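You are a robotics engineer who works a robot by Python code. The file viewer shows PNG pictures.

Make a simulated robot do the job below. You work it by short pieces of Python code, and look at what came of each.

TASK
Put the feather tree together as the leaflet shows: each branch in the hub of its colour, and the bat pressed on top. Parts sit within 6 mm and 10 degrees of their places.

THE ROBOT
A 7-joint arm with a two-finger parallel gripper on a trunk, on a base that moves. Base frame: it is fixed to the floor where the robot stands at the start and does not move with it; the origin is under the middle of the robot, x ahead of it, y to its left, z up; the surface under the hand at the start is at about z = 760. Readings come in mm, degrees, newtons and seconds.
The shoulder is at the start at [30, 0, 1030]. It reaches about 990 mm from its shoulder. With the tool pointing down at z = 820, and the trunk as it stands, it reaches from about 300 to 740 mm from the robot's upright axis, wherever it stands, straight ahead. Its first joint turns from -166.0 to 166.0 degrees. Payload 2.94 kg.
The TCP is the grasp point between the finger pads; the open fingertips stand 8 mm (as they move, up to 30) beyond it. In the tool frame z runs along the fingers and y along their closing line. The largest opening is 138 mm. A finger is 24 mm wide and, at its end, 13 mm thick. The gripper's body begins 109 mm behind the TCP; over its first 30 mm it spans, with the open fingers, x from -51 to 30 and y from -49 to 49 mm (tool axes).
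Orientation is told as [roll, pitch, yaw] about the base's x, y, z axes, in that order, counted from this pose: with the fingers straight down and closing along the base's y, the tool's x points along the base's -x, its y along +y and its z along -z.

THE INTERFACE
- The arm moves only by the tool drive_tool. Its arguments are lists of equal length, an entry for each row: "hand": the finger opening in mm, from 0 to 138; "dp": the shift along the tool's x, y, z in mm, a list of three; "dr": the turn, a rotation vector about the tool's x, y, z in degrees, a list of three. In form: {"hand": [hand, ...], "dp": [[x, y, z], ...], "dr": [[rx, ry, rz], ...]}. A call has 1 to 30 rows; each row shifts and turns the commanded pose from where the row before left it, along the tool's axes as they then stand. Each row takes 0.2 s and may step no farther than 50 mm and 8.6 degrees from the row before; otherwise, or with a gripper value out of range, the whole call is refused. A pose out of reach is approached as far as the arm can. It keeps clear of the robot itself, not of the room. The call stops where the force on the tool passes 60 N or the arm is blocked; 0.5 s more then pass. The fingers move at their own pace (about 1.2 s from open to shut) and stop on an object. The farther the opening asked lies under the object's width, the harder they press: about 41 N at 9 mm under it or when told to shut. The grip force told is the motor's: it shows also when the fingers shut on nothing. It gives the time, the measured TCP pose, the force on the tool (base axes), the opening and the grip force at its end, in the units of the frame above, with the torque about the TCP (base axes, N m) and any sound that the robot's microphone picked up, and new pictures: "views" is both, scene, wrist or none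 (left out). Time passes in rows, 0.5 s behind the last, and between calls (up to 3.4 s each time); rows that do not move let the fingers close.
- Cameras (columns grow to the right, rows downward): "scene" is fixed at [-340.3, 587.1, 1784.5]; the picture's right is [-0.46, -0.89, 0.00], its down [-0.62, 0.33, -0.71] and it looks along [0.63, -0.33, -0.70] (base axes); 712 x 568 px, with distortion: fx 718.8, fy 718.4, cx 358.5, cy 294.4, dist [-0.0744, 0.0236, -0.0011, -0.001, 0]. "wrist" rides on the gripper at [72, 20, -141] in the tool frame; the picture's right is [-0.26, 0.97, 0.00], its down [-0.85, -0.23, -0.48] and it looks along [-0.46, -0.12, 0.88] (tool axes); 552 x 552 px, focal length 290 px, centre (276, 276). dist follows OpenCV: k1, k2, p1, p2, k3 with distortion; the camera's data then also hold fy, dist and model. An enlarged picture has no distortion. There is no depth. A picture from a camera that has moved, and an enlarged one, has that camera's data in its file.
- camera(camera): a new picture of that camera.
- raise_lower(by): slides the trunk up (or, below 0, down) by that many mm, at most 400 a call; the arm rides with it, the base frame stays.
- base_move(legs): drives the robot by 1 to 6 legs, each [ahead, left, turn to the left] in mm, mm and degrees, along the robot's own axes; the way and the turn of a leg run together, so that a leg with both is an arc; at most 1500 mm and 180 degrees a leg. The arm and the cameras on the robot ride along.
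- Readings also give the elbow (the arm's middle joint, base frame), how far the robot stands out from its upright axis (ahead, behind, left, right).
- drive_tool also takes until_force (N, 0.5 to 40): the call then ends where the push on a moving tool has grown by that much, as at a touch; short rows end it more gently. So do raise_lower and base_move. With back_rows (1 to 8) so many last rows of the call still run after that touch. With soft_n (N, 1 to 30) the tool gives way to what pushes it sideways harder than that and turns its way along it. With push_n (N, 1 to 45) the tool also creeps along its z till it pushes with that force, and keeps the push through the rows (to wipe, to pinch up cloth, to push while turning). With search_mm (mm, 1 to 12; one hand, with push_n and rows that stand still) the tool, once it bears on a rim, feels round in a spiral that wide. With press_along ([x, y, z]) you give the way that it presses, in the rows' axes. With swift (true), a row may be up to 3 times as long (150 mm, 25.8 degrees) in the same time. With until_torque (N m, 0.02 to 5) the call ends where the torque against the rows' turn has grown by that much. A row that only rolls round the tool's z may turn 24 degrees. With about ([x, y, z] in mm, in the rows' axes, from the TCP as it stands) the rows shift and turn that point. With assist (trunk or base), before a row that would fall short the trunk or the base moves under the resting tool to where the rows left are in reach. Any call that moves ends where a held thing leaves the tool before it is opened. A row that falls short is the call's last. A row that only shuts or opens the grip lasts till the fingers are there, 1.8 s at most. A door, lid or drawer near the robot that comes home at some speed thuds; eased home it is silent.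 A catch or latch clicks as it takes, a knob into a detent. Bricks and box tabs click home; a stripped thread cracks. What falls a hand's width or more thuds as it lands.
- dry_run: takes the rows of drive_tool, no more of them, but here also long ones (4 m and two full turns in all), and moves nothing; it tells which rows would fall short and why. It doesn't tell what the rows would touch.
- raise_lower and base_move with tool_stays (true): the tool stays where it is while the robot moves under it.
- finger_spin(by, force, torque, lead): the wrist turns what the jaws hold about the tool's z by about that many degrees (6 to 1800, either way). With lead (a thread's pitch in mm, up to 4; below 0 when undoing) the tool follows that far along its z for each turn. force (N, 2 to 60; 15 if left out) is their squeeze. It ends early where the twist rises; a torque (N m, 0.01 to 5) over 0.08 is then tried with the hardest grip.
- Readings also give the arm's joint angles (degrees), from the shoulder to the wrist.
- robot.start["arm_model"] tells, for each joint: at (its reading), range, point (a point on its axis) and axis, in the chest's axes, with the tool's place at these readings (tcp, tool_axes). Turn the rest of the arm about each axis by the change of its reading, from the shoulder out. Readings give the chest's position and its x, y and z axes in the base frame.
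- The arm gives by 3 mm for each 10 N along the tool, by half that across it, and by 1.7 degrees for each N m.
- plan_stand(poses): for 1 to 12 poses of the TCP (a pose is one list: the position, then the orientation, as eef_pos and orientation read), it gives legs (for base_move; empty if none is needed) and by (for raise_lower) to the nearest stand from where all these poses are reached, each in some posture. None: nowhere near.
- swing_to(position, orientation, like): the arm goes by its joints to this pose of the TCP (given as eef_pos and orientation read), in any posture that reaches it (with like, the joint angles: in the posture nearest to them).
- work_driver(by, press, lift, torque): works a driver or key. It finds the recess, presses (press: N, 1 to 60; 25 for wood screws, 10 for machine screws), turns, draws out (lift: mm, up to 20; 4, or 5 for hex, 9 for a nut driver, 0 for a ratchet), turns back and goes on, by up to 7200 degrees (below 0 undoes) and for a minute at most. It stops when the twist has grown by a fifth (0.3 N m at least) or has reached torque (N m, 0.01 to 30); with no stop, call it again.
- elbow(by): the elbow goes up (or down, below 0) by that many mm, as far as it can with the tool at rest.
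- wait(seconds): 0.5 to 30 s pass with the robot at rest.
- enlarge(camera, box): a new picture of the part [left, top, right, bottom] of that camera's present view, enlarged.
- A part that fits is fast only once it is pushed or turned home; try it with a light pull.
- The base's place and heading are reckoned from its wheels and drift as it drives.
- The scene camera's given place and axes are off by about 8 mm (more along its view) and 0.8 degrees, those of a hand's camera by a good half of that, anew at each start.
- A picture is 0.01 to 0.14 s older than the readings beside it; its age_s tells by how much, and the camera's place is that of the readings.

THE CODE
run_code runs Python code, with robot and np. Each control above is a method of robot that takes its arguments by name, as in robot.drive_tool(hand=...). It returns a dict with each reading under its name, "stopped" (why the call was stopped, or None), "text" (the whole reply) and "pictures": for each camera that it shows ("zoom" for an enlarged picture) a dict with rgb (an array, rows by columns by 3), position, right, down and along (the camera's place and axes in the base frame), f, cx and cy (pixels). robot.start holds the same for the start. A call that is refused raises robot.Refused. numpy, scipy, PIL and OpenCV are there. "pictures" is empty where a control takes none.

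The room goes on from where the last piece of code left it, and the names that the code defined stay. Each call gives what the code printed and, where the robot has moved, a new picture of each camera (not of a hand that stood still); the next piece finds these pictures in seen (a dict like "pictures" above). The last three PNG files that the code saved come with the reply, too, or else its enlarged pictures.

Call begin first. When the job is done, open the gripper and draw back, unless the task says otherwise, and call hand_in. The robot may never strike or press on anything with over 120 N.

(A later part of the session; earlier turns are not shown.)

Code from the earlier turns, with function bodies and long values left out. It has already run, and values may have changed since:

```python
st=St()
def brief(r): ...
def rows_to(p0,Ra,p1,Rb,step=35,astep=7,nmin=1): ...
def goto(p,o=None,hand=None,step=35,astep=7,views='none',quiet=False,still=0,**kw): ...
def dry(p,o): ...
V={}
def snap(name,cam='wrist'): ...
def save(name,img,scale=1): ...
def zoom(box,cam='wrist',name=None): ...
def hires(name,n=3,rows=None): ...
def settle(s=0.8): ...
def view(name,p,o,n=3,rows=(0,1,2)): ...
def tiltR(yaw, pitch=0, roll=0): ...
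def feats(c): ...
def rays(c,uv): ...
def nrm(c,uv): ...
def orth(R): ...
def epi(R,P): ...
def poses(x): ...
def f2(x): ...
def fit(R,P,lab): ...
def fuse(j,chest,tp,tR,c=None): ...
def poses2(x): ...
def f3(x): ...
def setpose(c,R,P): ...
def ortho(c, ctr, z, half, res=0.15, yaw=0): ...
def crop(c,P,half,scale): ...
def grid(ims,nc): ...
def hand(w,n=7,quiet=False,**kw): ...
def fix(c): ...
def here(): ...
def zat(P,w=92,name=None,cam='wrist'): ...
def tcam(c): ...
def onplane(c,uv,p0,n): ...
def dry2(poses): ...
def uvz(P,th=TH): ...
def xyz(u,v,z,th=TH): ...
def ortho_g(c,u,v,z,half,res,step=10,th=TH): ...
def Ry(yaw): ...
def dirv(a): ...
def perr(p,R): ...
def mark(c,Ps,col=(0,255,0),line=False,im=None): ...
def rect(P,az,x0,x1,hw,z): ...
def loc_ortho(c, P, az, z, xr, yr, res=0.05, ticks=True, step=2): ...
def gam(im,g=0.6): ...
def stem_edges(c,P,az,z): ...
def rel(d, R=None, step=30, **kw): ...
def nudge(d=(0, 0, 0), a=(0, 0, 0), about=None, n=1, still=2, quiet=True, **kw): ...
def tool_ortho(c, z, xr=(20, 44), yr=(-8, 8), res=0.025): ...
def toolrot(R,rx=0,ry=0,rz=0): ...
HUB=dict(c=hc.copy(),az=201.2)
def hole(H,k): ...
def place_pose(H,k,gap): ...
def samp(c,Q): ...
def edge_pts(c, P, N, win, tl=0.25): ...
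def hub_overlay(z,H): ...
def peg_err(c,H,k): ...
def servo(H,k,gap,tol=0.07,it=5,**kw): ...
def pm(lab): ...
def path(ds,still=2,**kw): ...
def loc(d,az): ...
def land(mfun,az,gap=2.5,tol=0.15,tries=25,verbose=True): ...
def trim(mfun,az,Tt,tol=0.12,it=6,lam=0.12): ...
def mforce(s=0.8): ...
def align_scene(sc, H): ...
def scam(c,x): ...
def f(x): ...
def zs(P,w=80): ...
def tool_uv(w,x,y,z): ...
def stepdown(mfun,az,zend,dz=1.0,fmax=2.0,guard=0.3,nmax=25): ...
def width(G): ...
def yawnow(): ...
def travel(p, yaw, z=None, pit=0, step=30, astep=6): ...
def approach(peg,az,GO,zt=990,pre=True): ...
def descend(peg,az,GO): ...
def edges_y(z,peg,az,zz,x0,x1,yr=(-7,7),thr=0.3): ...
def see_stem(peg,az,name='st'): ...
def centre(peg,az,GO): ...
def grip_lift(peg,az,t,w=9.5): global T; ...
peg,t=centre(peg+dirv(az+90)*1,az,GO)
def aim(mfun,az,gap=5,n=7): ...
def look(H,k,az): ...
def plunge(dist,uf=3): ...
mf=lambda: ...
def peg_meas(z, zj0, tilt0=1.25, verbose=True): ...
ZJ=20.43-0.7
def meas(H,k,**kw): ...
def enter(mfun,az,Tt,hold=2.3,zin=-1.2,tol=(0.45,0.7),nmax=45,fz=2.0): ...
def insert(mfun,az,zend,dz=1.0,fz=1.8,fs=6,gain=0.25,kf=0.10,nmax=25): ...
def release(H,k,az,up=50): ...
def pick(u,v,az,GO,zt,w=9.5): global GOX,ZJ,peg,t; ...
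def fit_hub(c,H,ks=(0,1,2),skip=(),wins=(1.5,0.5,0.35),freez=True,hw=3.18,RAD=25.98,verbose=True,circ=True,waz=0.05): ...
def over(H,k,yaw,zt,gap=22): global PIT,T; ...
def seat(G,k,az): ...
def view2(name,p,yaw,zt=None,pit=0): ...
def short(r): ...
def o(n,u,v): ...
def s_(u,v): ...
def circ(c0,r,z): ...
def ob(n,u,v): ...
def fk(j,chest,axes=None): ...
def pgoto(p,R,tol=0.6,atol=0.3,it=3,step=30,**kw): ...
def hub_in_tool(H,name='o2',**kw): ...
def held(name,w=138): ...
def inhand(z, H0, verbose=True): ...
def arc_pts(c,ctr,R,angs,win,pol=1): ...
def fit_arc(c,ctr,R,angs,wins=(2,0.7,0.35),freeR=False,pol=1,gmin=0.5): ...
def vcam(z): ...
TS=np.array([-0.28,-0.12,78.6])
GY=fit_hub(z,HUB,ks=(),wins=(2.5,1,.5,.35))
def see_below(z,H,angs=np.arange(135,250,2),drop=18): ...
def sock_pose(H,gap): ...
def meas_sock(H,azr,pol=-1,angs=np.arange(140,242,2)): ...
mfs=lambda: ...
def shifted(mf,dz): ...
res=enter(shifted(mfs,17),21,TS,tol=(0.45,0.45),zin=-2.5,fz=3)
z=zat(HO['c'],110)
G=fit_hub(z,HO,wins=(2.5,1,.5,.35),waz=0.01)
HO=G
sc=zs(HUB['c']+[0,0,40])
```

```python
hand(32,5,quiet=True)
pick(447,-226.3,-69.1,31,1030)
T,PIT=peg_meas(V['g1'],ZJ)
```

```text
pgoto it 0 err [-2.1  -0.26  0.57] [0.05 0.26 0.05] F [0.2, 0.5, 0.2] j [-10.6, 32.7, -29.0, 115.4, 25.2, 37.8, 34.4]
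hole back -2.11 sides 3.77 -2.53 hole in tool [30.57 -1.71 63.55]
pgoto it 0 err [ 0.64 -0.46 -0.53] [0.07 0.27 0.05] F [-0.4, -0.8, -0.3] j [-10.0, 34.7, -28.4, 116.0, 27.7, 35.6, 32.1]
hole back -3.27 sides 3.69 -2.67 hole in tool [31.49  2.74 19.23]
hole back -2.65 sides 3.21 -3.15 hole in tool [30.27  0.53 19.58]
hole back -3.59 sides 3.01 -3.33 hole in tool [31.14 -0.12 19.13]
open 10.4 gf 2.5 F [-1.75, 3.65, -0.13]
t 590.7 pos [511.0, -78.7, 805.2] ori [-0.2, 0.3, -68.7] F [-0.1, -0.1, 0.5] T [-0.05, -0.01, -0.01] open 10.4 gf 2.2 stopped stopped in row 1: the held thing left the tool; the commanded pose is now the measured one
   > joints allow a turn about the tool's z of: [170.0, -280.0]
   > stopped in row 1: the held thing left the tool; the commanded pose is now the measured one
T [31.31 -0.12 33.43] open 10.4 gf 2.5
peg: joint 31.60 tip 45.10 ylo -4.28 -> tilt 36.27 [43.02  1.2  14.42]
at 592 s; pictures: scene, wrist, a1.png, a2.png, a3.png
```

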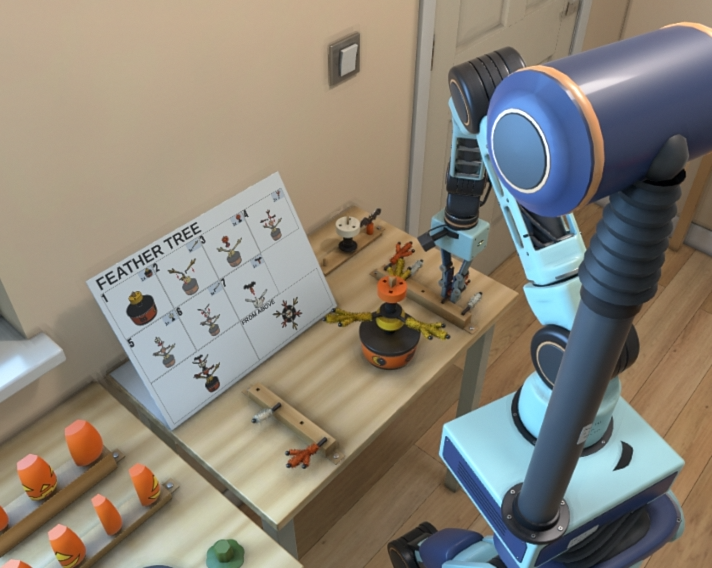

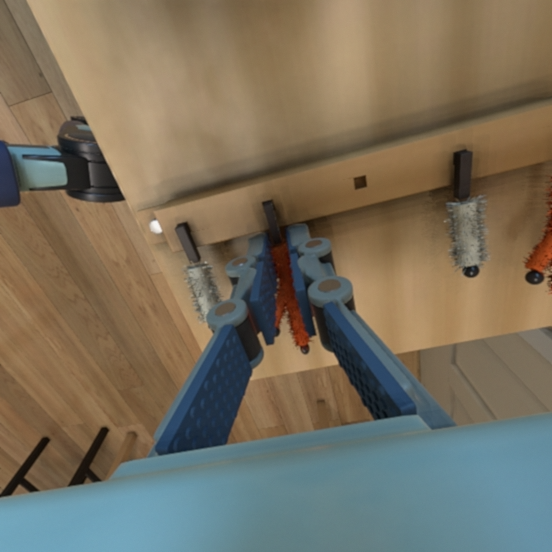

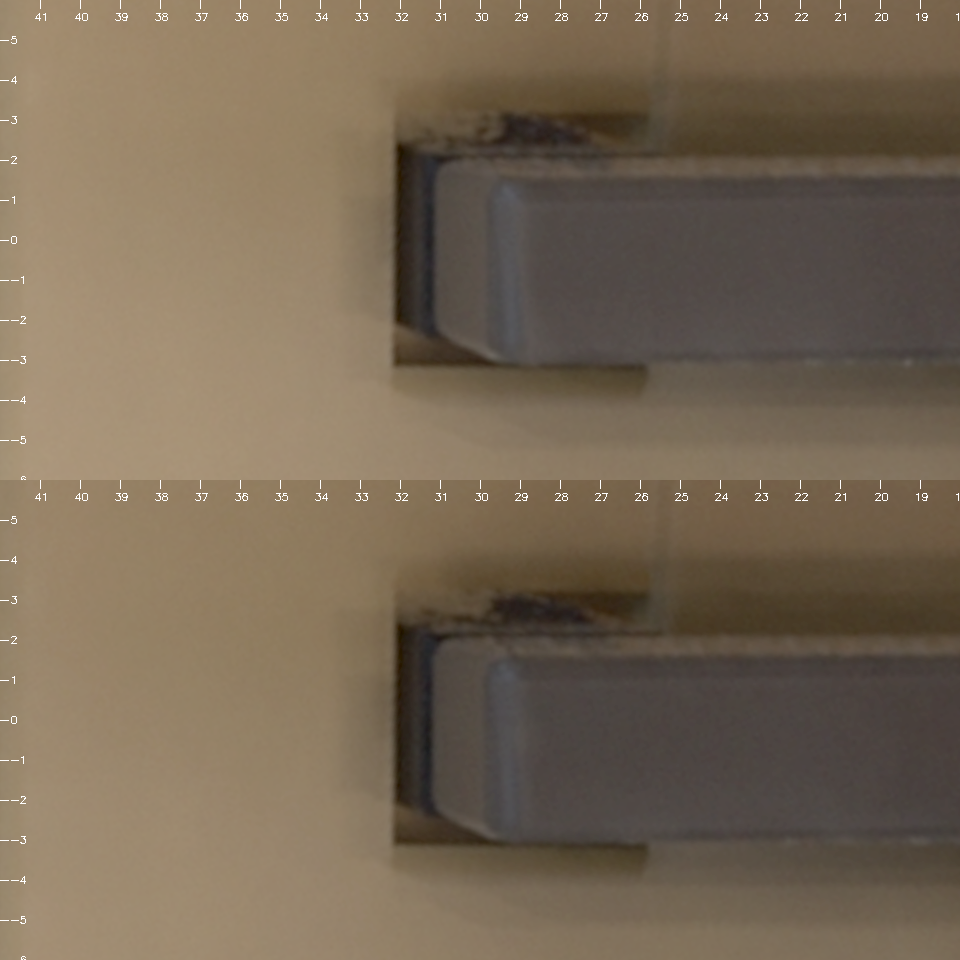

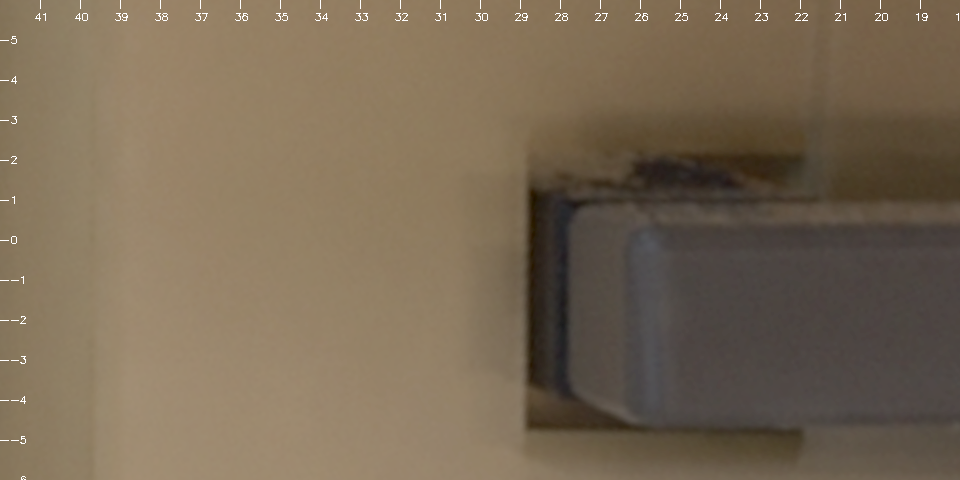

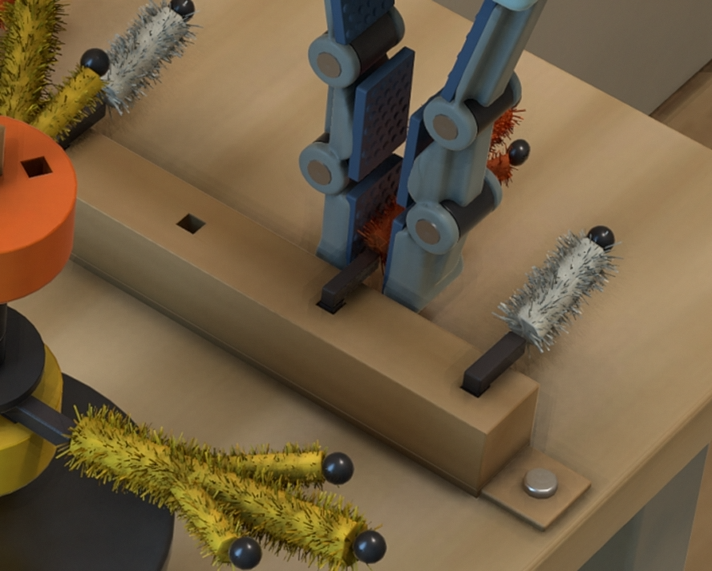

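```python
hand(20,5,quiet=True); settle(1)
az=-69.1
peg,t=centre(peg,az,28.5); GOX=t[0]; ZJ=t[2]-0.7
grip_lift(peg,az,t)
T,PIT=peg_meas(V['g1'],ZJ)
```

```text
hole back -2.41 sides 3.75 -2.65 hole in tool [28.7  -0.07 20.08]
open 10.9 gf 2.1 F [0.25, 0.17, -0.09]
t 598.7 pos [509.2, -78.3, 825.0] ori [-0.2, 0.3, -68.7] F [-0.3, 0.0, -0.3] T [-0.02, 0.0, -0.02] open 10.9 gf 2.0 stopped None
   > joints allow a turn about the tool's z of: [170.0, -280.0]
T [28.87 -0.07 34.38] open 10.9 gf 2.1
peg: joint 31.02 tip 34.76 ylo -3.32 -> tilt 1.95 [28.9  -0.13 34.03]
at 600 s; pictures: scene, wrist, a1.png, a2.png, a3.png
```

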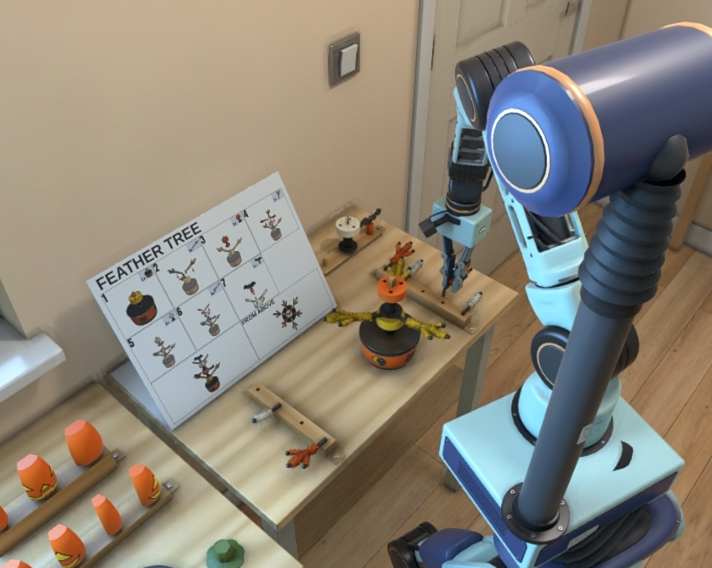

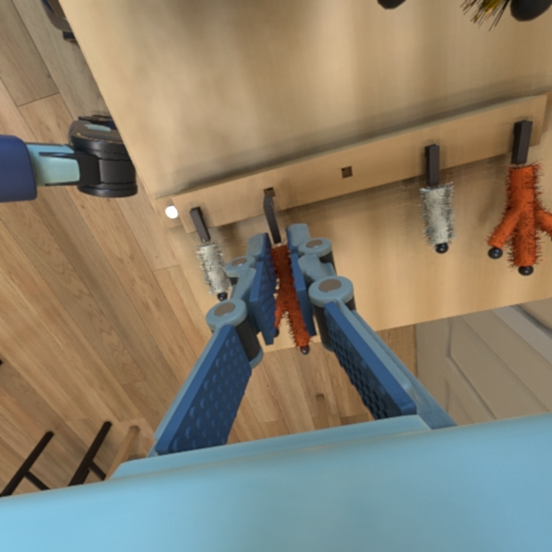

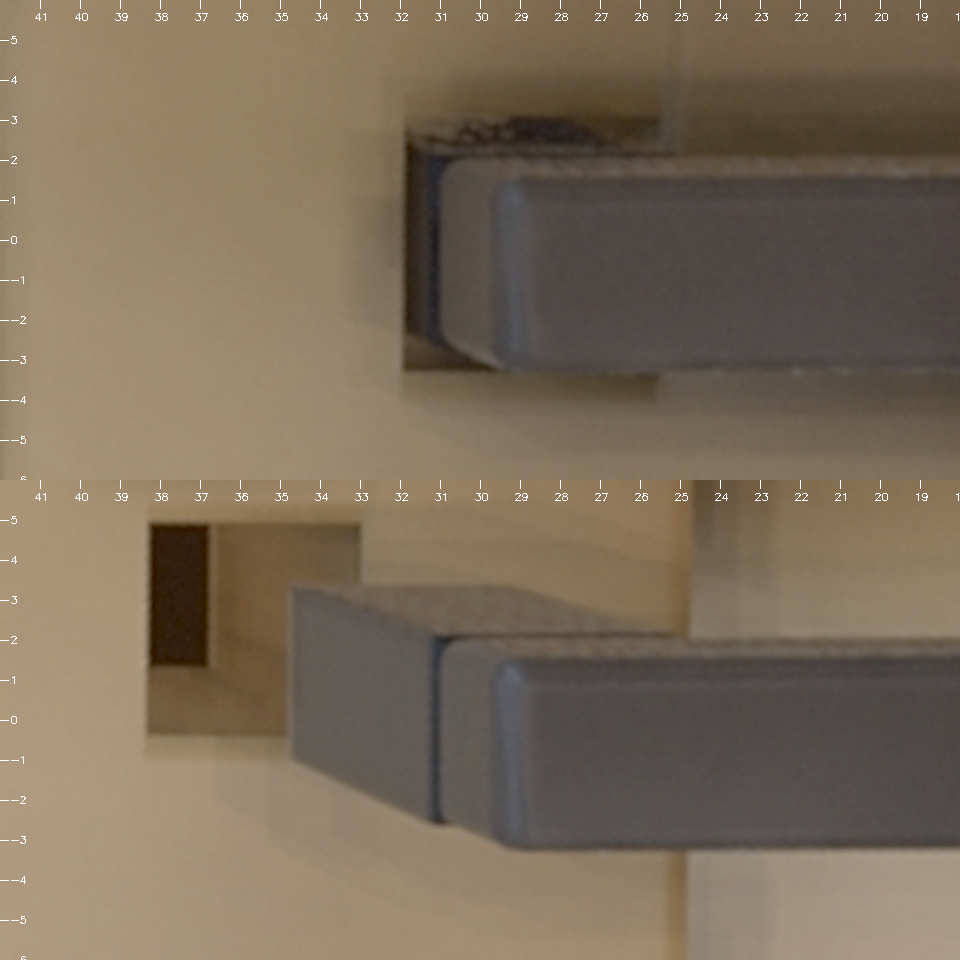

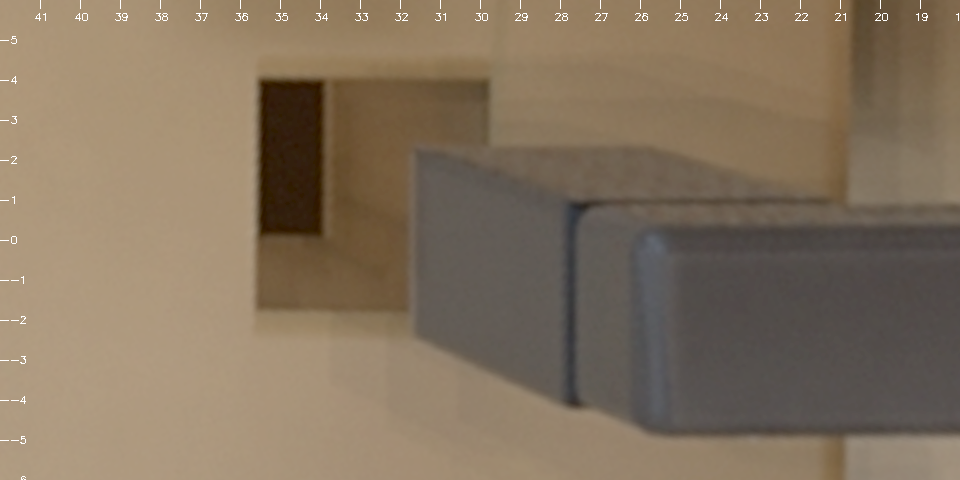

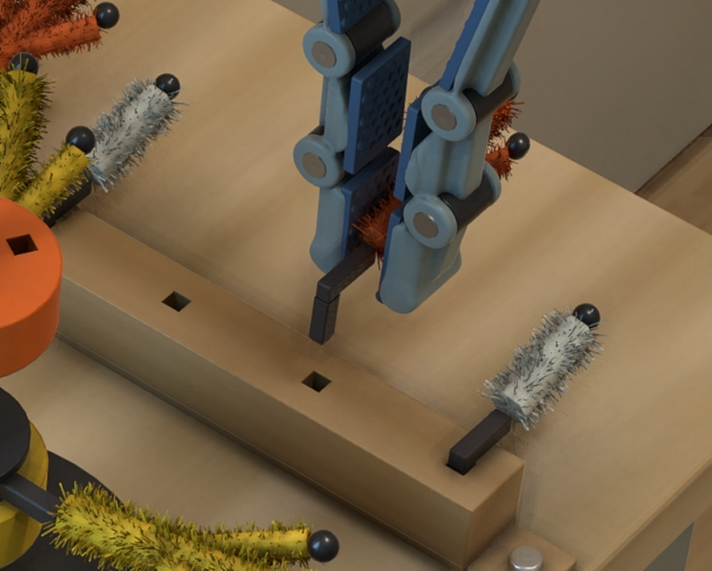

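```python
KS=(0,1,2)
G=over(HO,0,20.9,1030)
```

```text
pgoto it 0 err [ 1.1  -0.47  0.01] [-0.01  0.09 -0.02] F [0.8, 0.7, -0.5] j [-27.7, 10.7, -16.5, 112.9, 4.1, 54.9, -11.7]
pgoto it 0 err [-0.39  1.02 -0.49] [-0.06  0.1   0.02] F [-0.5, -0.1, -0.2] j [-27.3, 11.8, -16.4, 113.6, 4.6, 53.1, -12.3]
peg: joint 31.04 tip 34.78 ylo -3.34 -> tilt 1.96 [28.92 -0.15 34.03]
hub [454.91  97.74 935.71] 20.84 med 0.018
  to hole (along,left,z) [ -0.19  -0.66 -22.17] rot [-0.06  0.1  -0.03]
open 10.9 gf 1.9
at 611 s; pictures: scene, wrist, a2.png, a1.png
```

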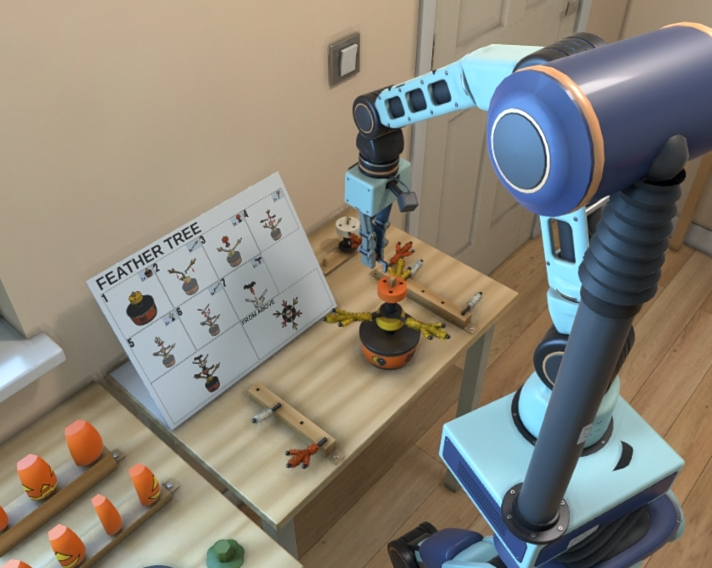

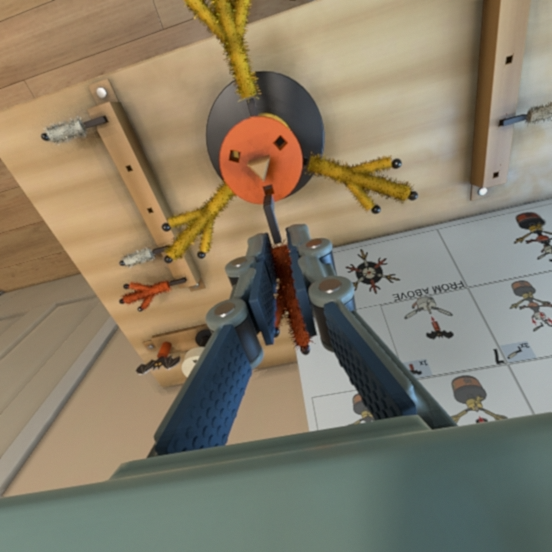

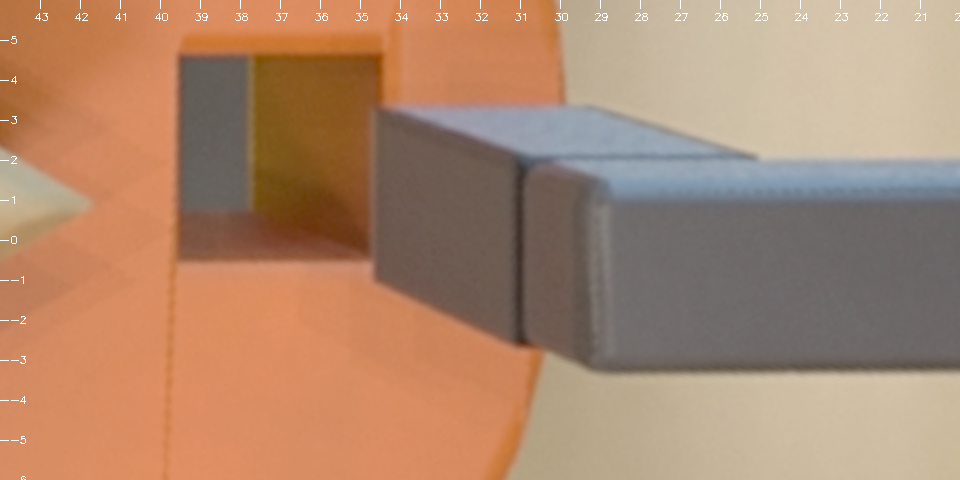

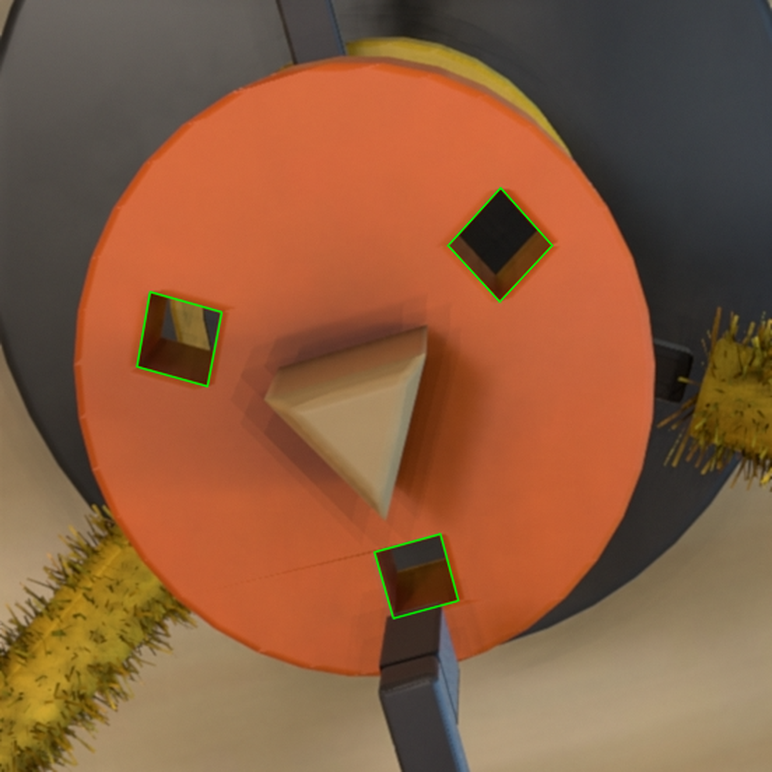

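```python
res=seat(G,0,20.9)
```

```text
e [ 0.19  0.66 22.18] rot [ 0.02 -0.11  0.04] F [-0.13  0.11  0.09]
  e [-0.69 -0.13 16.46] rot [ 0.03 -0.14  0.06] F [ 0.1  -0.17  0.14]
  e [-1.16  0.6  11.18] rot [-0.02 -0.1   0.04] F [-0.2   0.07 -0.04]
  e [-0.09 -0.7   4.63] rot [ 0.04 -0.12  0.03] F [-0.36  0.29 -0.1 ]
  e [ 0.04 -0.53  3.11] rot [ 0.01 -0.08  0.04] F [ 0.32  0.23 -0.1 ]
  e [-0.59  0.23  2.19] rot [ 0.02 -0.12  0.08] F [0.05 0.09 0.06]
  e [-0.61  0.22  2.17] rot [ 0.02 -0.12  0.08] F [ 0.06  0.21 -0.23]
  e [-0.6   0.22  2.14] rot [ 0.01 -0.07  0.09] F [-0.58 -0.1   0.  ]
  e [0.44 1.1  1.52] rot [ 0.02 -0.13  0.04] F [-0.36 -0.14  0.04]
  e [1.11 0.34 1.47] rot [ 0.05 -0.13  0.07] F [ 0.09 -0.11 -0.18]
  e [ 0.37 -0.34  1.42] rot [ 0.02 -0.06  0.06] F [-0.16 -0.03  0.09]
  e [-0.02 -0.06  0.78] rot [ 0.04 -0.05  0.06] F [ 0.53  0.14 -0.19]
  e [ 0.75  0.61 -0.24] rot [ 0.02 -0.15  0.07] F [ 0.09  0.17 -0.09]
  e [ 0.   -0.08 -0.23] rot [ 0.01 -0.1   0.02] F [-0.05  0.14 -0.06]
  e [ 0.06 -0.04 -1.28] rot [ 0.05 -0.12  0.06] F [0.12 0.15 0.34]
('in', array([ 0.06, -0.04, -1.28]))
  down [ 0.11 -0.61 -3.48] rot [ 0.03 -0.15  0.03] F [ 0.38  0.1  -0.08] gf 2.4
  down [ 0.11 -0.62 -3.48] rot [ 0.03 -0.15  0.03] F [-0.19 -0.14 -0.42] gf 2.2
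  down [ 0.13 -0.76 -4.98] rot [ 0.05 -0.11  0.03] F [0.02 0.1  0.07] gf 3.0
  down [ 0.15  0.61 -6.4 ] rot [ 0.03 -0.14 -0.  ] F [ 0.1   0.21 -0.36] gf 2.4
  down [ 0.16 -0.74 -7.52] rot [ 0.04 -0.12 -0.12] F [-0.16 -0.05  0.12] gf 2.4
  down [ 0.16 -0.75 -7.53] rot [ 0.04 -0.12 -0.13] F [ 0.22 -0.2   0.17] gf 1.9
  down [ 0.18 -0.84 -8.59] rot [ 0.08 -0.13 -0.11] F [0.21 0.16 0.13] gf 1.8
  down [ 0.21 -0.14 -9.82] rot [ 0.03 -0.12 -0.13] F [-0.09  0.   -0.15] gf 1.9
  down [  0.2    0.55 -10.55] rot [ 0.05 -0.15 -0.16] F [-0.11 -0.16  0.19] gf 2.0
  down [  0.25  -0.1  -11.88] rot [ 0.04 -0.12 -0.09] F [ 0.17  0.03 -0.28] gf 2.5
  down [  0.26  -0.09 -12.91] rot [ 0.04 -0.11 -0.09] F [-0.2   0.02  0.28] gf 1.6
  down [  0.28  -0.09 -13.98] rot [ 0.03 -0.06 -0.11] F [0.12 0.19 0.03] gf 2.3
  hub far from model {'c': array([452.41,  98.13, 936.52]), 'az': np.float64(20.93511546545428), 'med': np.float64(0.02352901362039679)}
  down [  0.44   0.19 -15.23] rot [ 0.05 -0.11  0.01] F [ 0.24 -0.29  0.33] gf 1.4
  hub far from model {'c': array([452.2 ,  98.02, 936.2 ]), 'az': np.float64(20.931261122176867), 'med': np.float64(0.02517677833830345)}
  down [  0.45   0.2  -15.28] rot [ 0.05 -0.05  0.02] F [ 0.06  0.1  -0.1 ] gf 2.0
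  down [  0.36   0.38 -16.16] rot [ 0.01 -0.15 -0.26] F [-0.02 -0.06 -0.22] gf 2.3
('ok', array([  0.36,   0.38, -16.16]))
at [  0.36   0.38 -16.14] rot [ 0.   -0.15 -0.32] F [ 0.22  0.22 -0.19] open 10.9 1.9
at 647 s; pictures: scene, wrist, a1.png, a2.png
```

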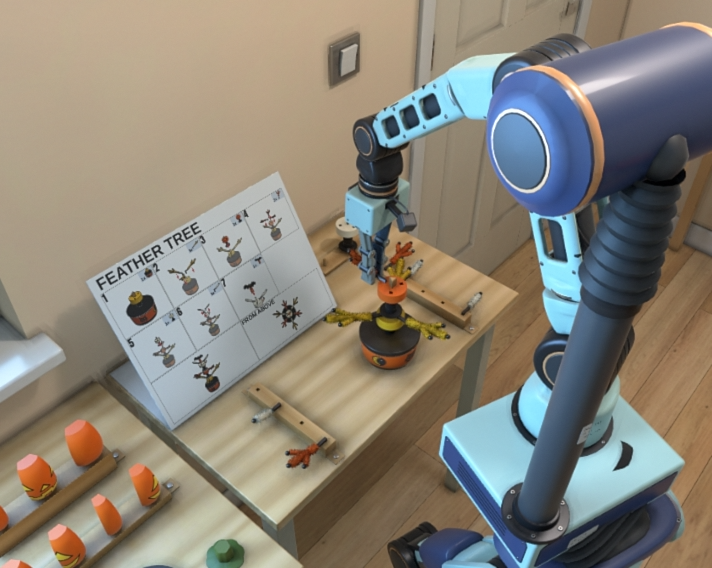

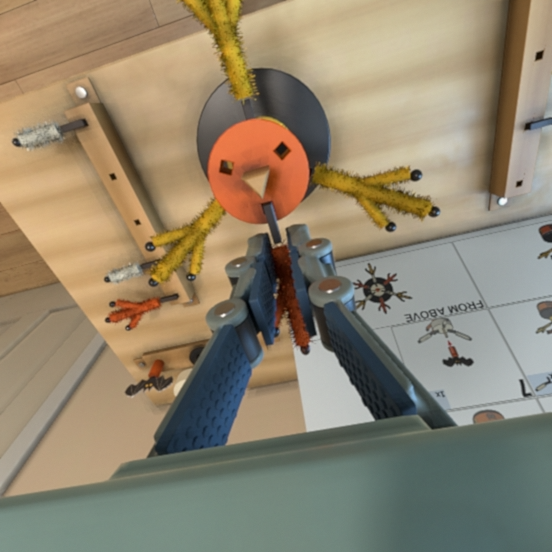

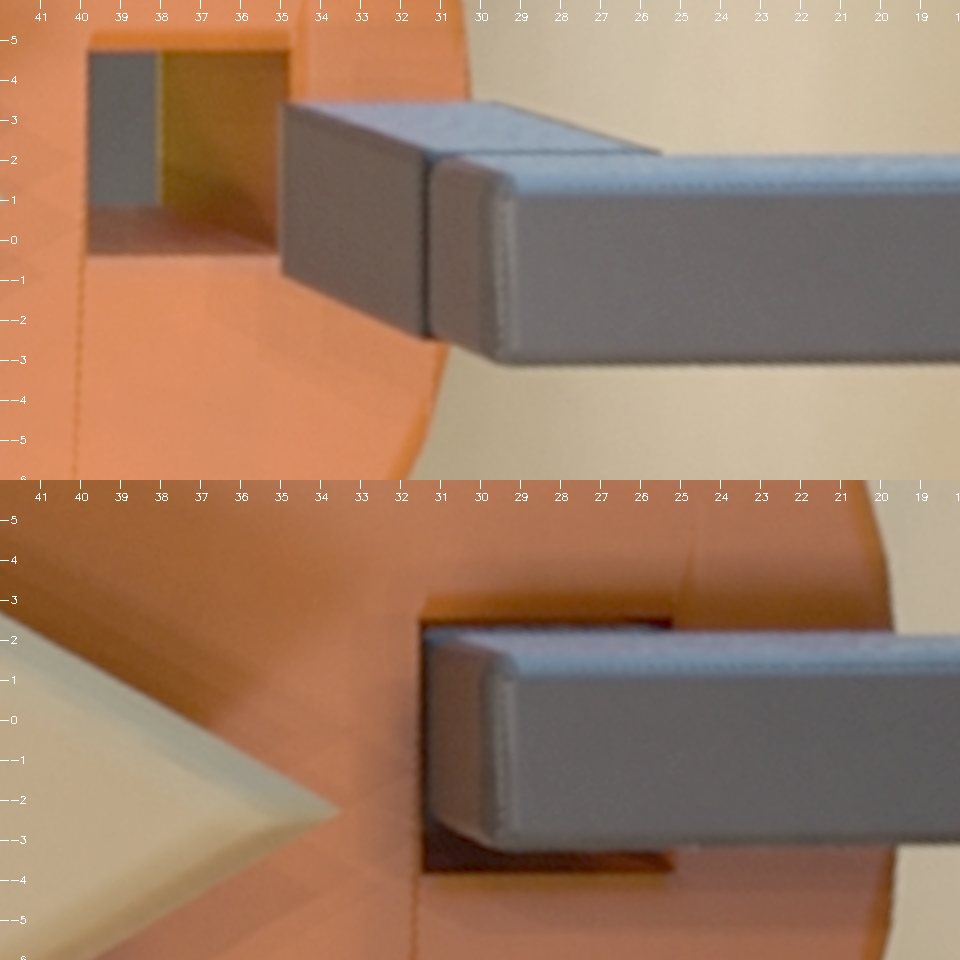

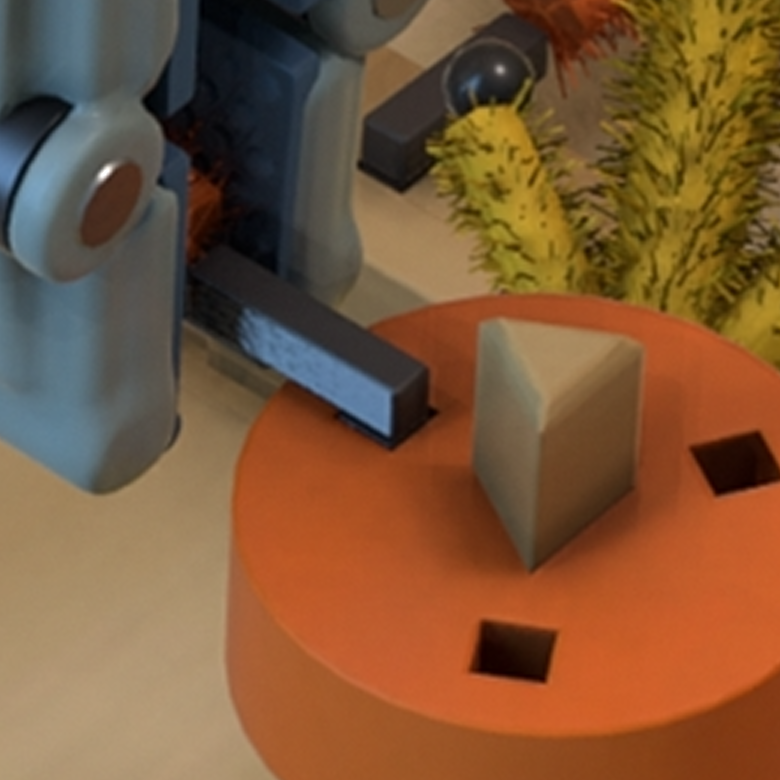

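```python
mf=lambda:meas(G,0,ks=(1,2),waz=0.3)
nudge(dirv(21)*1.0,still=1)
print(insert(mf,20.9,-17.5,nmax=2,fz=1.0))
release(HO,0,20.9)
z=zat(HO['c'],110); G=fit_hub(z,HO,ks=(1,2),wins=(2.5,1,.5,.35),waz=0.01)
```

```text
down [  0.37   0.59 -16.9 ] rot [ 0.04 -0.03 -0.33] F [ 0.17 -0.32  1.49] gf 1.9
('force', array([  0.37,   0.59, -16.9 ]))
hub [455.48  99.16 935.62] 21.11 med 0.026
at 655 s; pictures: scene, wrist, a1.png, a2.png
```

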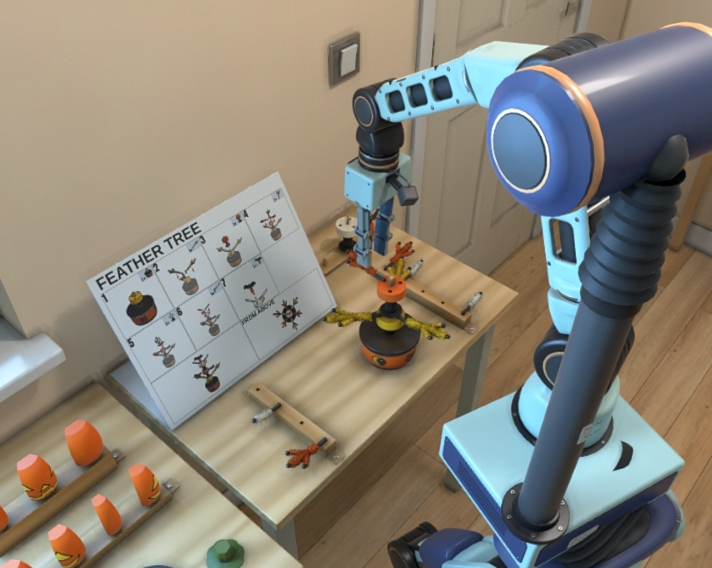

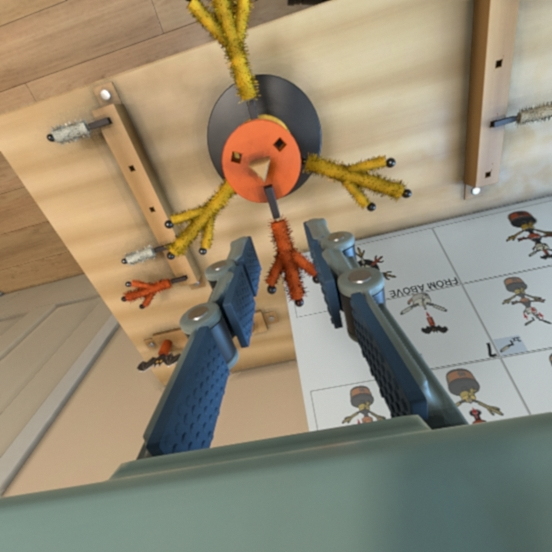

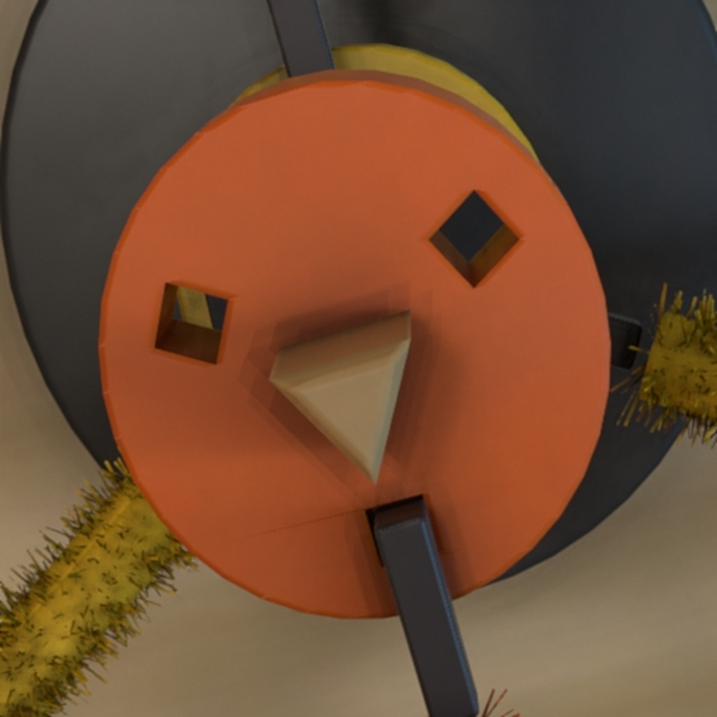

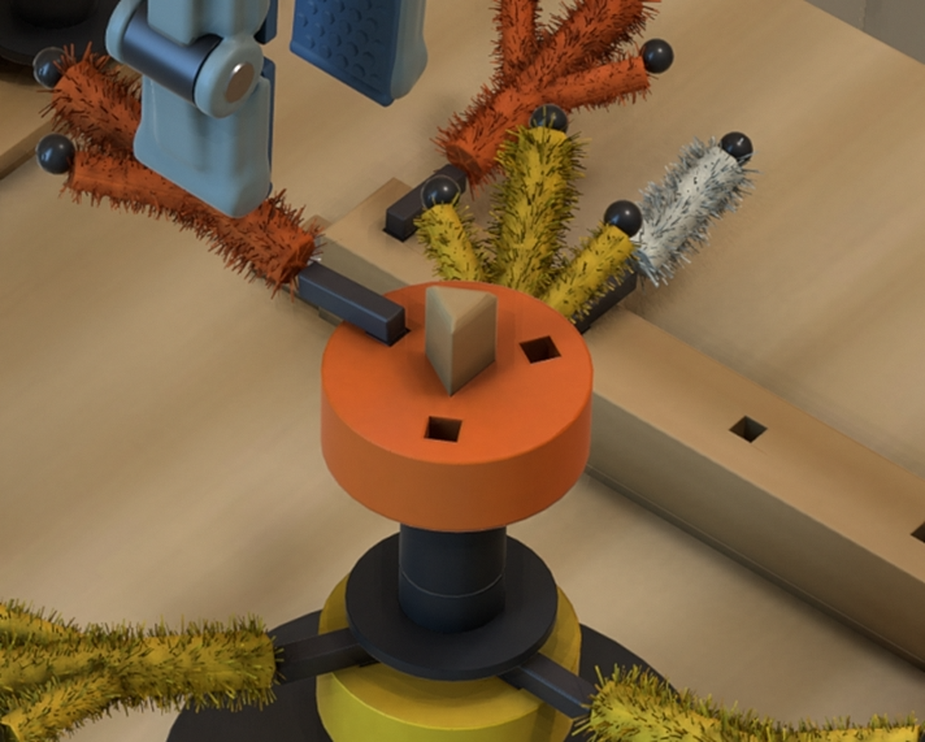

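```python
pick(398.6,173,110.9,28.5,1030)
T,PIT=peg_meas(V['g1'],ZJ)
assert abs(PIT)<4 and st.p[2]>830
KS=(1,2)
G=over(HO,1,141,1030)
```

```text
pgoto it 0 err [1.07 2.49 0.75] [0.33 0.14 0.11] F [0.3, 1.1, -0.2] j [-33.4, 25.1, 25.1, 127.4, -20.7, 31.5, -36.5]
hole back -3.05 sides 3.15 -3.21 hole in tool [26.   -1.95 63.62]
pgoto it 0 err [-1.52 -1.29  0.06] [ 0.08 -0.28  0.1 ] F [-0.6, 0.1, 0.7] j [-34.4, 28.1, 23.7, 126.7, -22.3, 29.4, -35.5]
hole back -2.91 sides 2.29 -4.11 hole in tool [28.62 -0.91 21.81]
hole back -2.99 sides 3.59 -2.77 hole in tool [27.84 -1.01 21.69]
hole back -3.51 sides 2.91 -3.45 hole in tool [27.83  0.42 21.47]
hole back -3.11 sides 3.29 -3.07 hole in tool [28.56 -0.22 21.54]
open 10.7 gf 2.3 F [-0.34, 0.0, 0.28]
t 678.7 pos [299.5, 333.0, 826.8] ori [-0.3, -0.1, 111.5] F [0.5, 0.1, -0.6] T [-0.04, 0.01, -0.02] open 10.7 gf 2.5 stopped None
   > joints allow a turn about the tool's z of: [280.0, -170.0]
T [28.73 -0.22 35.84] open 10.7 gf 2.7
peg: joint 31.28 tip 34.44 ylo -2.94 -> tilt -0.17 [28.01 -0.09 36.55]
pgoto it 0 err [ 1.02  0.77 -0.57] [-0.16 -0.03 -0.25] F [0.0, -0.3, -0.9] j [62.5, 26.6, 95.1, 123.7, -30.3, 62.3, -92.9]
pgoto it 0 err [-0.25 -0.04 -0.32] [-0.18 -0.05  0.2 ] F [0.6, 0.7, -0.9] j [60.0, 26.7, 92.1, 124.5, -31.1, 60.4, -91.8]
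peg: joint 31.30 tip 34.64 ylo -2.96 -> tilt 0.57 [28.31 -0.07 36.18]
hub [455.96  99.23 936.21] 21.17 med 0.022
  to hole (along,left,z) [ -0.93  -0.61 -21.84] rot [0.28 0.52 0.47]
open 10.7 gf 1.7
at 691 s; pictures: scene, wrist, a3.png, a2.png, a1.png
```

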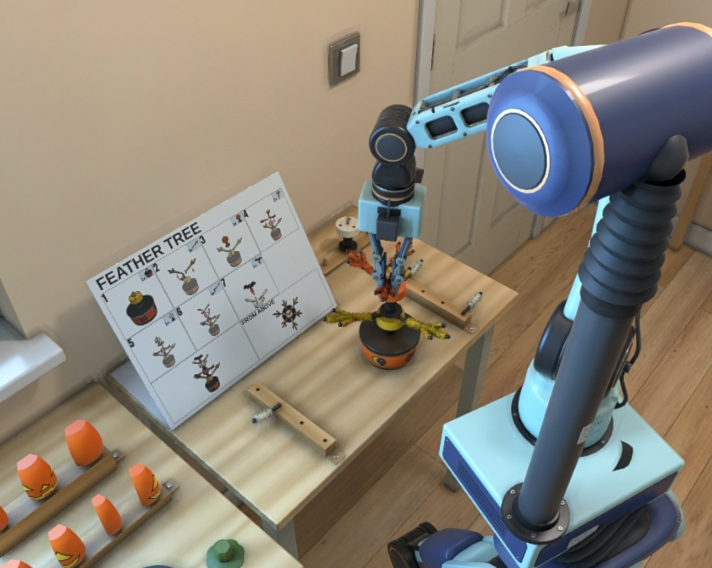

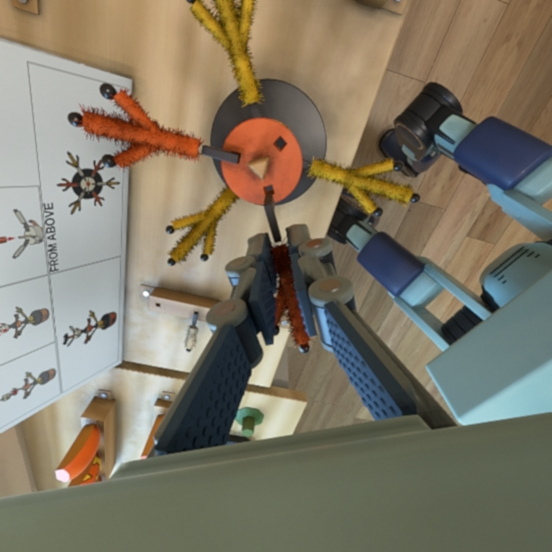

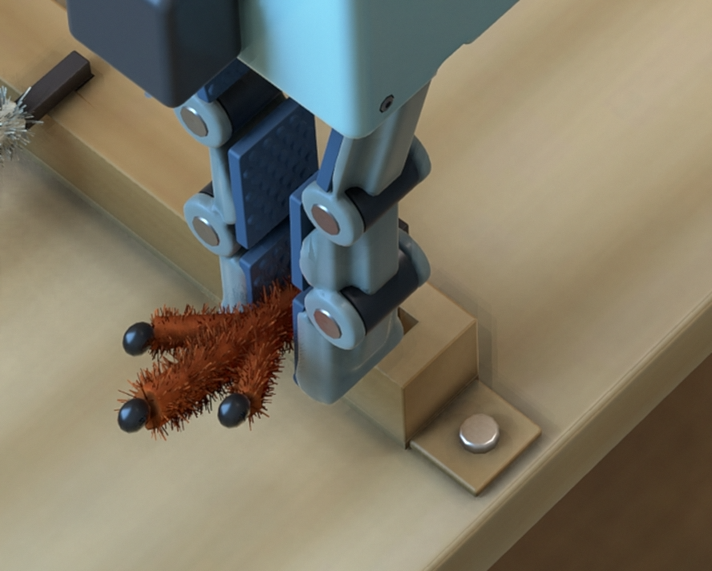

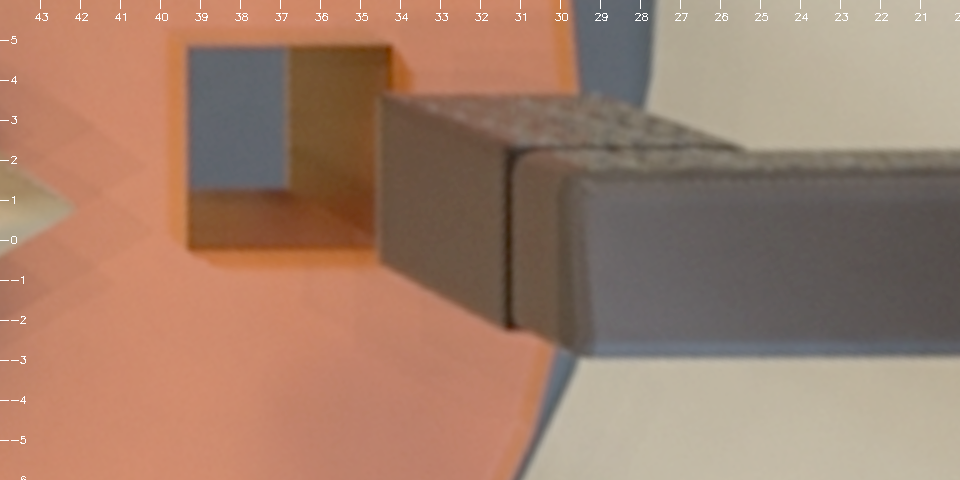

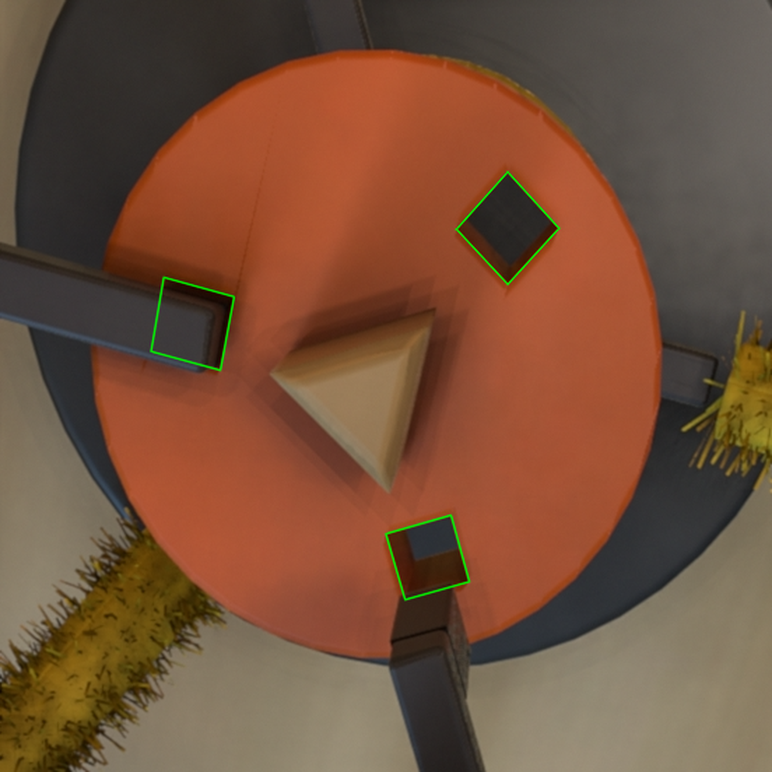

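```python
def seat(G0,k,az,zend=-17.3):
    S={'G':G0}
    def mf():
        d,a,G=meas(dict(c=0.5*(S['G']['c']+G0['c']),az=S['G']['az']),k,ks=KS,waz=0.15); S['G']=G; return d,a,G
    def mf2():
        d,a,G=mf(); e=(G['c']-G0['c'])*[1,1,0]; return d+0.6*e*(np.linalg.norm(e)>0.7),a,G
    res=enter(mf,az,T); print(res)
    if res[0]=='in': res=insert(mf2,az,zend,fz=1.3); print(res)
    look(S['G'],k,az); return res
res=seat(G,1,141)
```

```text
e [ 0.92  0.6  21.86] rot [-0.11  0.58 -0.47] F [ 0.07  0.26 -0.45]
  e [ 0.26 -0.77 15.94] rot [-0.07  0.58 -0.48] F [ 0.02  0.3  -0.03]
  e [ 1.32 -0.38 11.17] rot [-0.1   0.59 -0.46] F [ 0.03 -0.12 -0.26]
  e [ 0.22 -0.42  4.63] rot [-0.11  0.58 -0.46] F [-0.05  0.04 -0.18]
  e [-1.06  0.37  3.26] rot [-0.07  0.59 -0.47] F [0.53 0.29 0.2 ]
  e [-0.    0.46  2.19] rot [-0.11  0.6  -0.52] F [ 0.56  0.23 -0.07]
  e [-0.02  0.45  2.21] rot [-0.11  0.6  -0.54] F [-0.24  0.08 -0.23]
  e [-0.02  0.45  1.26] rot [-0.05  0.61 -0.52] F [-0.06 -0.13 -0.22]
  e [0.06 0.41 0.14] rot [-0.12  0.57 -0.53] F [0.26 0.09 0.11]
  e [ 0.13  0.56 -1.36] rot [-0.05  0.57 -0.45] F [-0.02 -0.12  0.16]
('in', array([ 0.13,  0.56, -1.36]))
  down [ 0.13  0.46 -2.81] rot [-0.06  0.57 -0.4 ] F [-0.09 -0.1   0.02] gf 1.6
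  down [ 0.13  0.6  -3.8 ] rot [-0.1   0.6  -0.38] F [-0.27 -0.04  0.  ] gf 2.2
  down [ 0.13  0.62 -3.78] rot [-0.1   0.6  -0.35] F [-0.24 -0.    0.06] gf 1.9
  down [ 0.13  0.6  -4.78] rot [-0.06  0.6  -0.34] F [-0.13 -0.01  0.19] gf 2.7
  down [ 0.14  0.63 -5.87] rot [-0.07  0.56 -0.34] F [ 0.04 -0.14  0.07] gf 2.9
  down [ 0.13 -0.35 -6.76] rot [-0.09  0.54 -0.42] F [ 0.14 -0.26 -0.02] gf 2.2
  down [ 0.53 -0.63 -7.85] rot [-0.12  0.61 -0.37] F [-0.22 -0.25 -0.04] gf 1.7
  down [ 0.15  0.19 -9.51] rot [-0.08  0.54 -0.34] F [ 0.2  -0.13  0.  ] gf 2.0
  down [  0.02   0.32 -11.14] rot [-0.08  0.57 -0.47] F [-0.21  0.07 -0.25] gf 2.0
  down [  0.02   0.3  -11.17] rot [-0.08  0.57 -0.49] F [0.16 0.18 0.27] gf 2.5
  down [ -0.1    0.35 -13.14] rot [-0.13  0.61 -0.54] F [0.14 0.08 0.02] gf 2.6
  down [ -0.48  -0.91 -14.43] rot [-0.15  0.56 -0.6 ] F [ 0.16 -0.04 -0.16] gf 1.7
  down [  0.08   0.17 -14.89] rot [-0.06  0.57 -0.62] F [0.36 0.01 0.01] gf 1.8
  down [  0.04   0.12 -15.22] rot [-0.1   0.6  -0.61] F [ 0.71 -0.05  2.14] gf 2.2
('force', array([  0.04,   0.12, -15.22]))
at [  0.04   0.12 -15.32] rot [-0.1   0.62 -0.54] F [1.13 0.09 1.94] open 10.7 2.5
at 722 s; pictures: scene, wrist, a1.png, a2.png
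```

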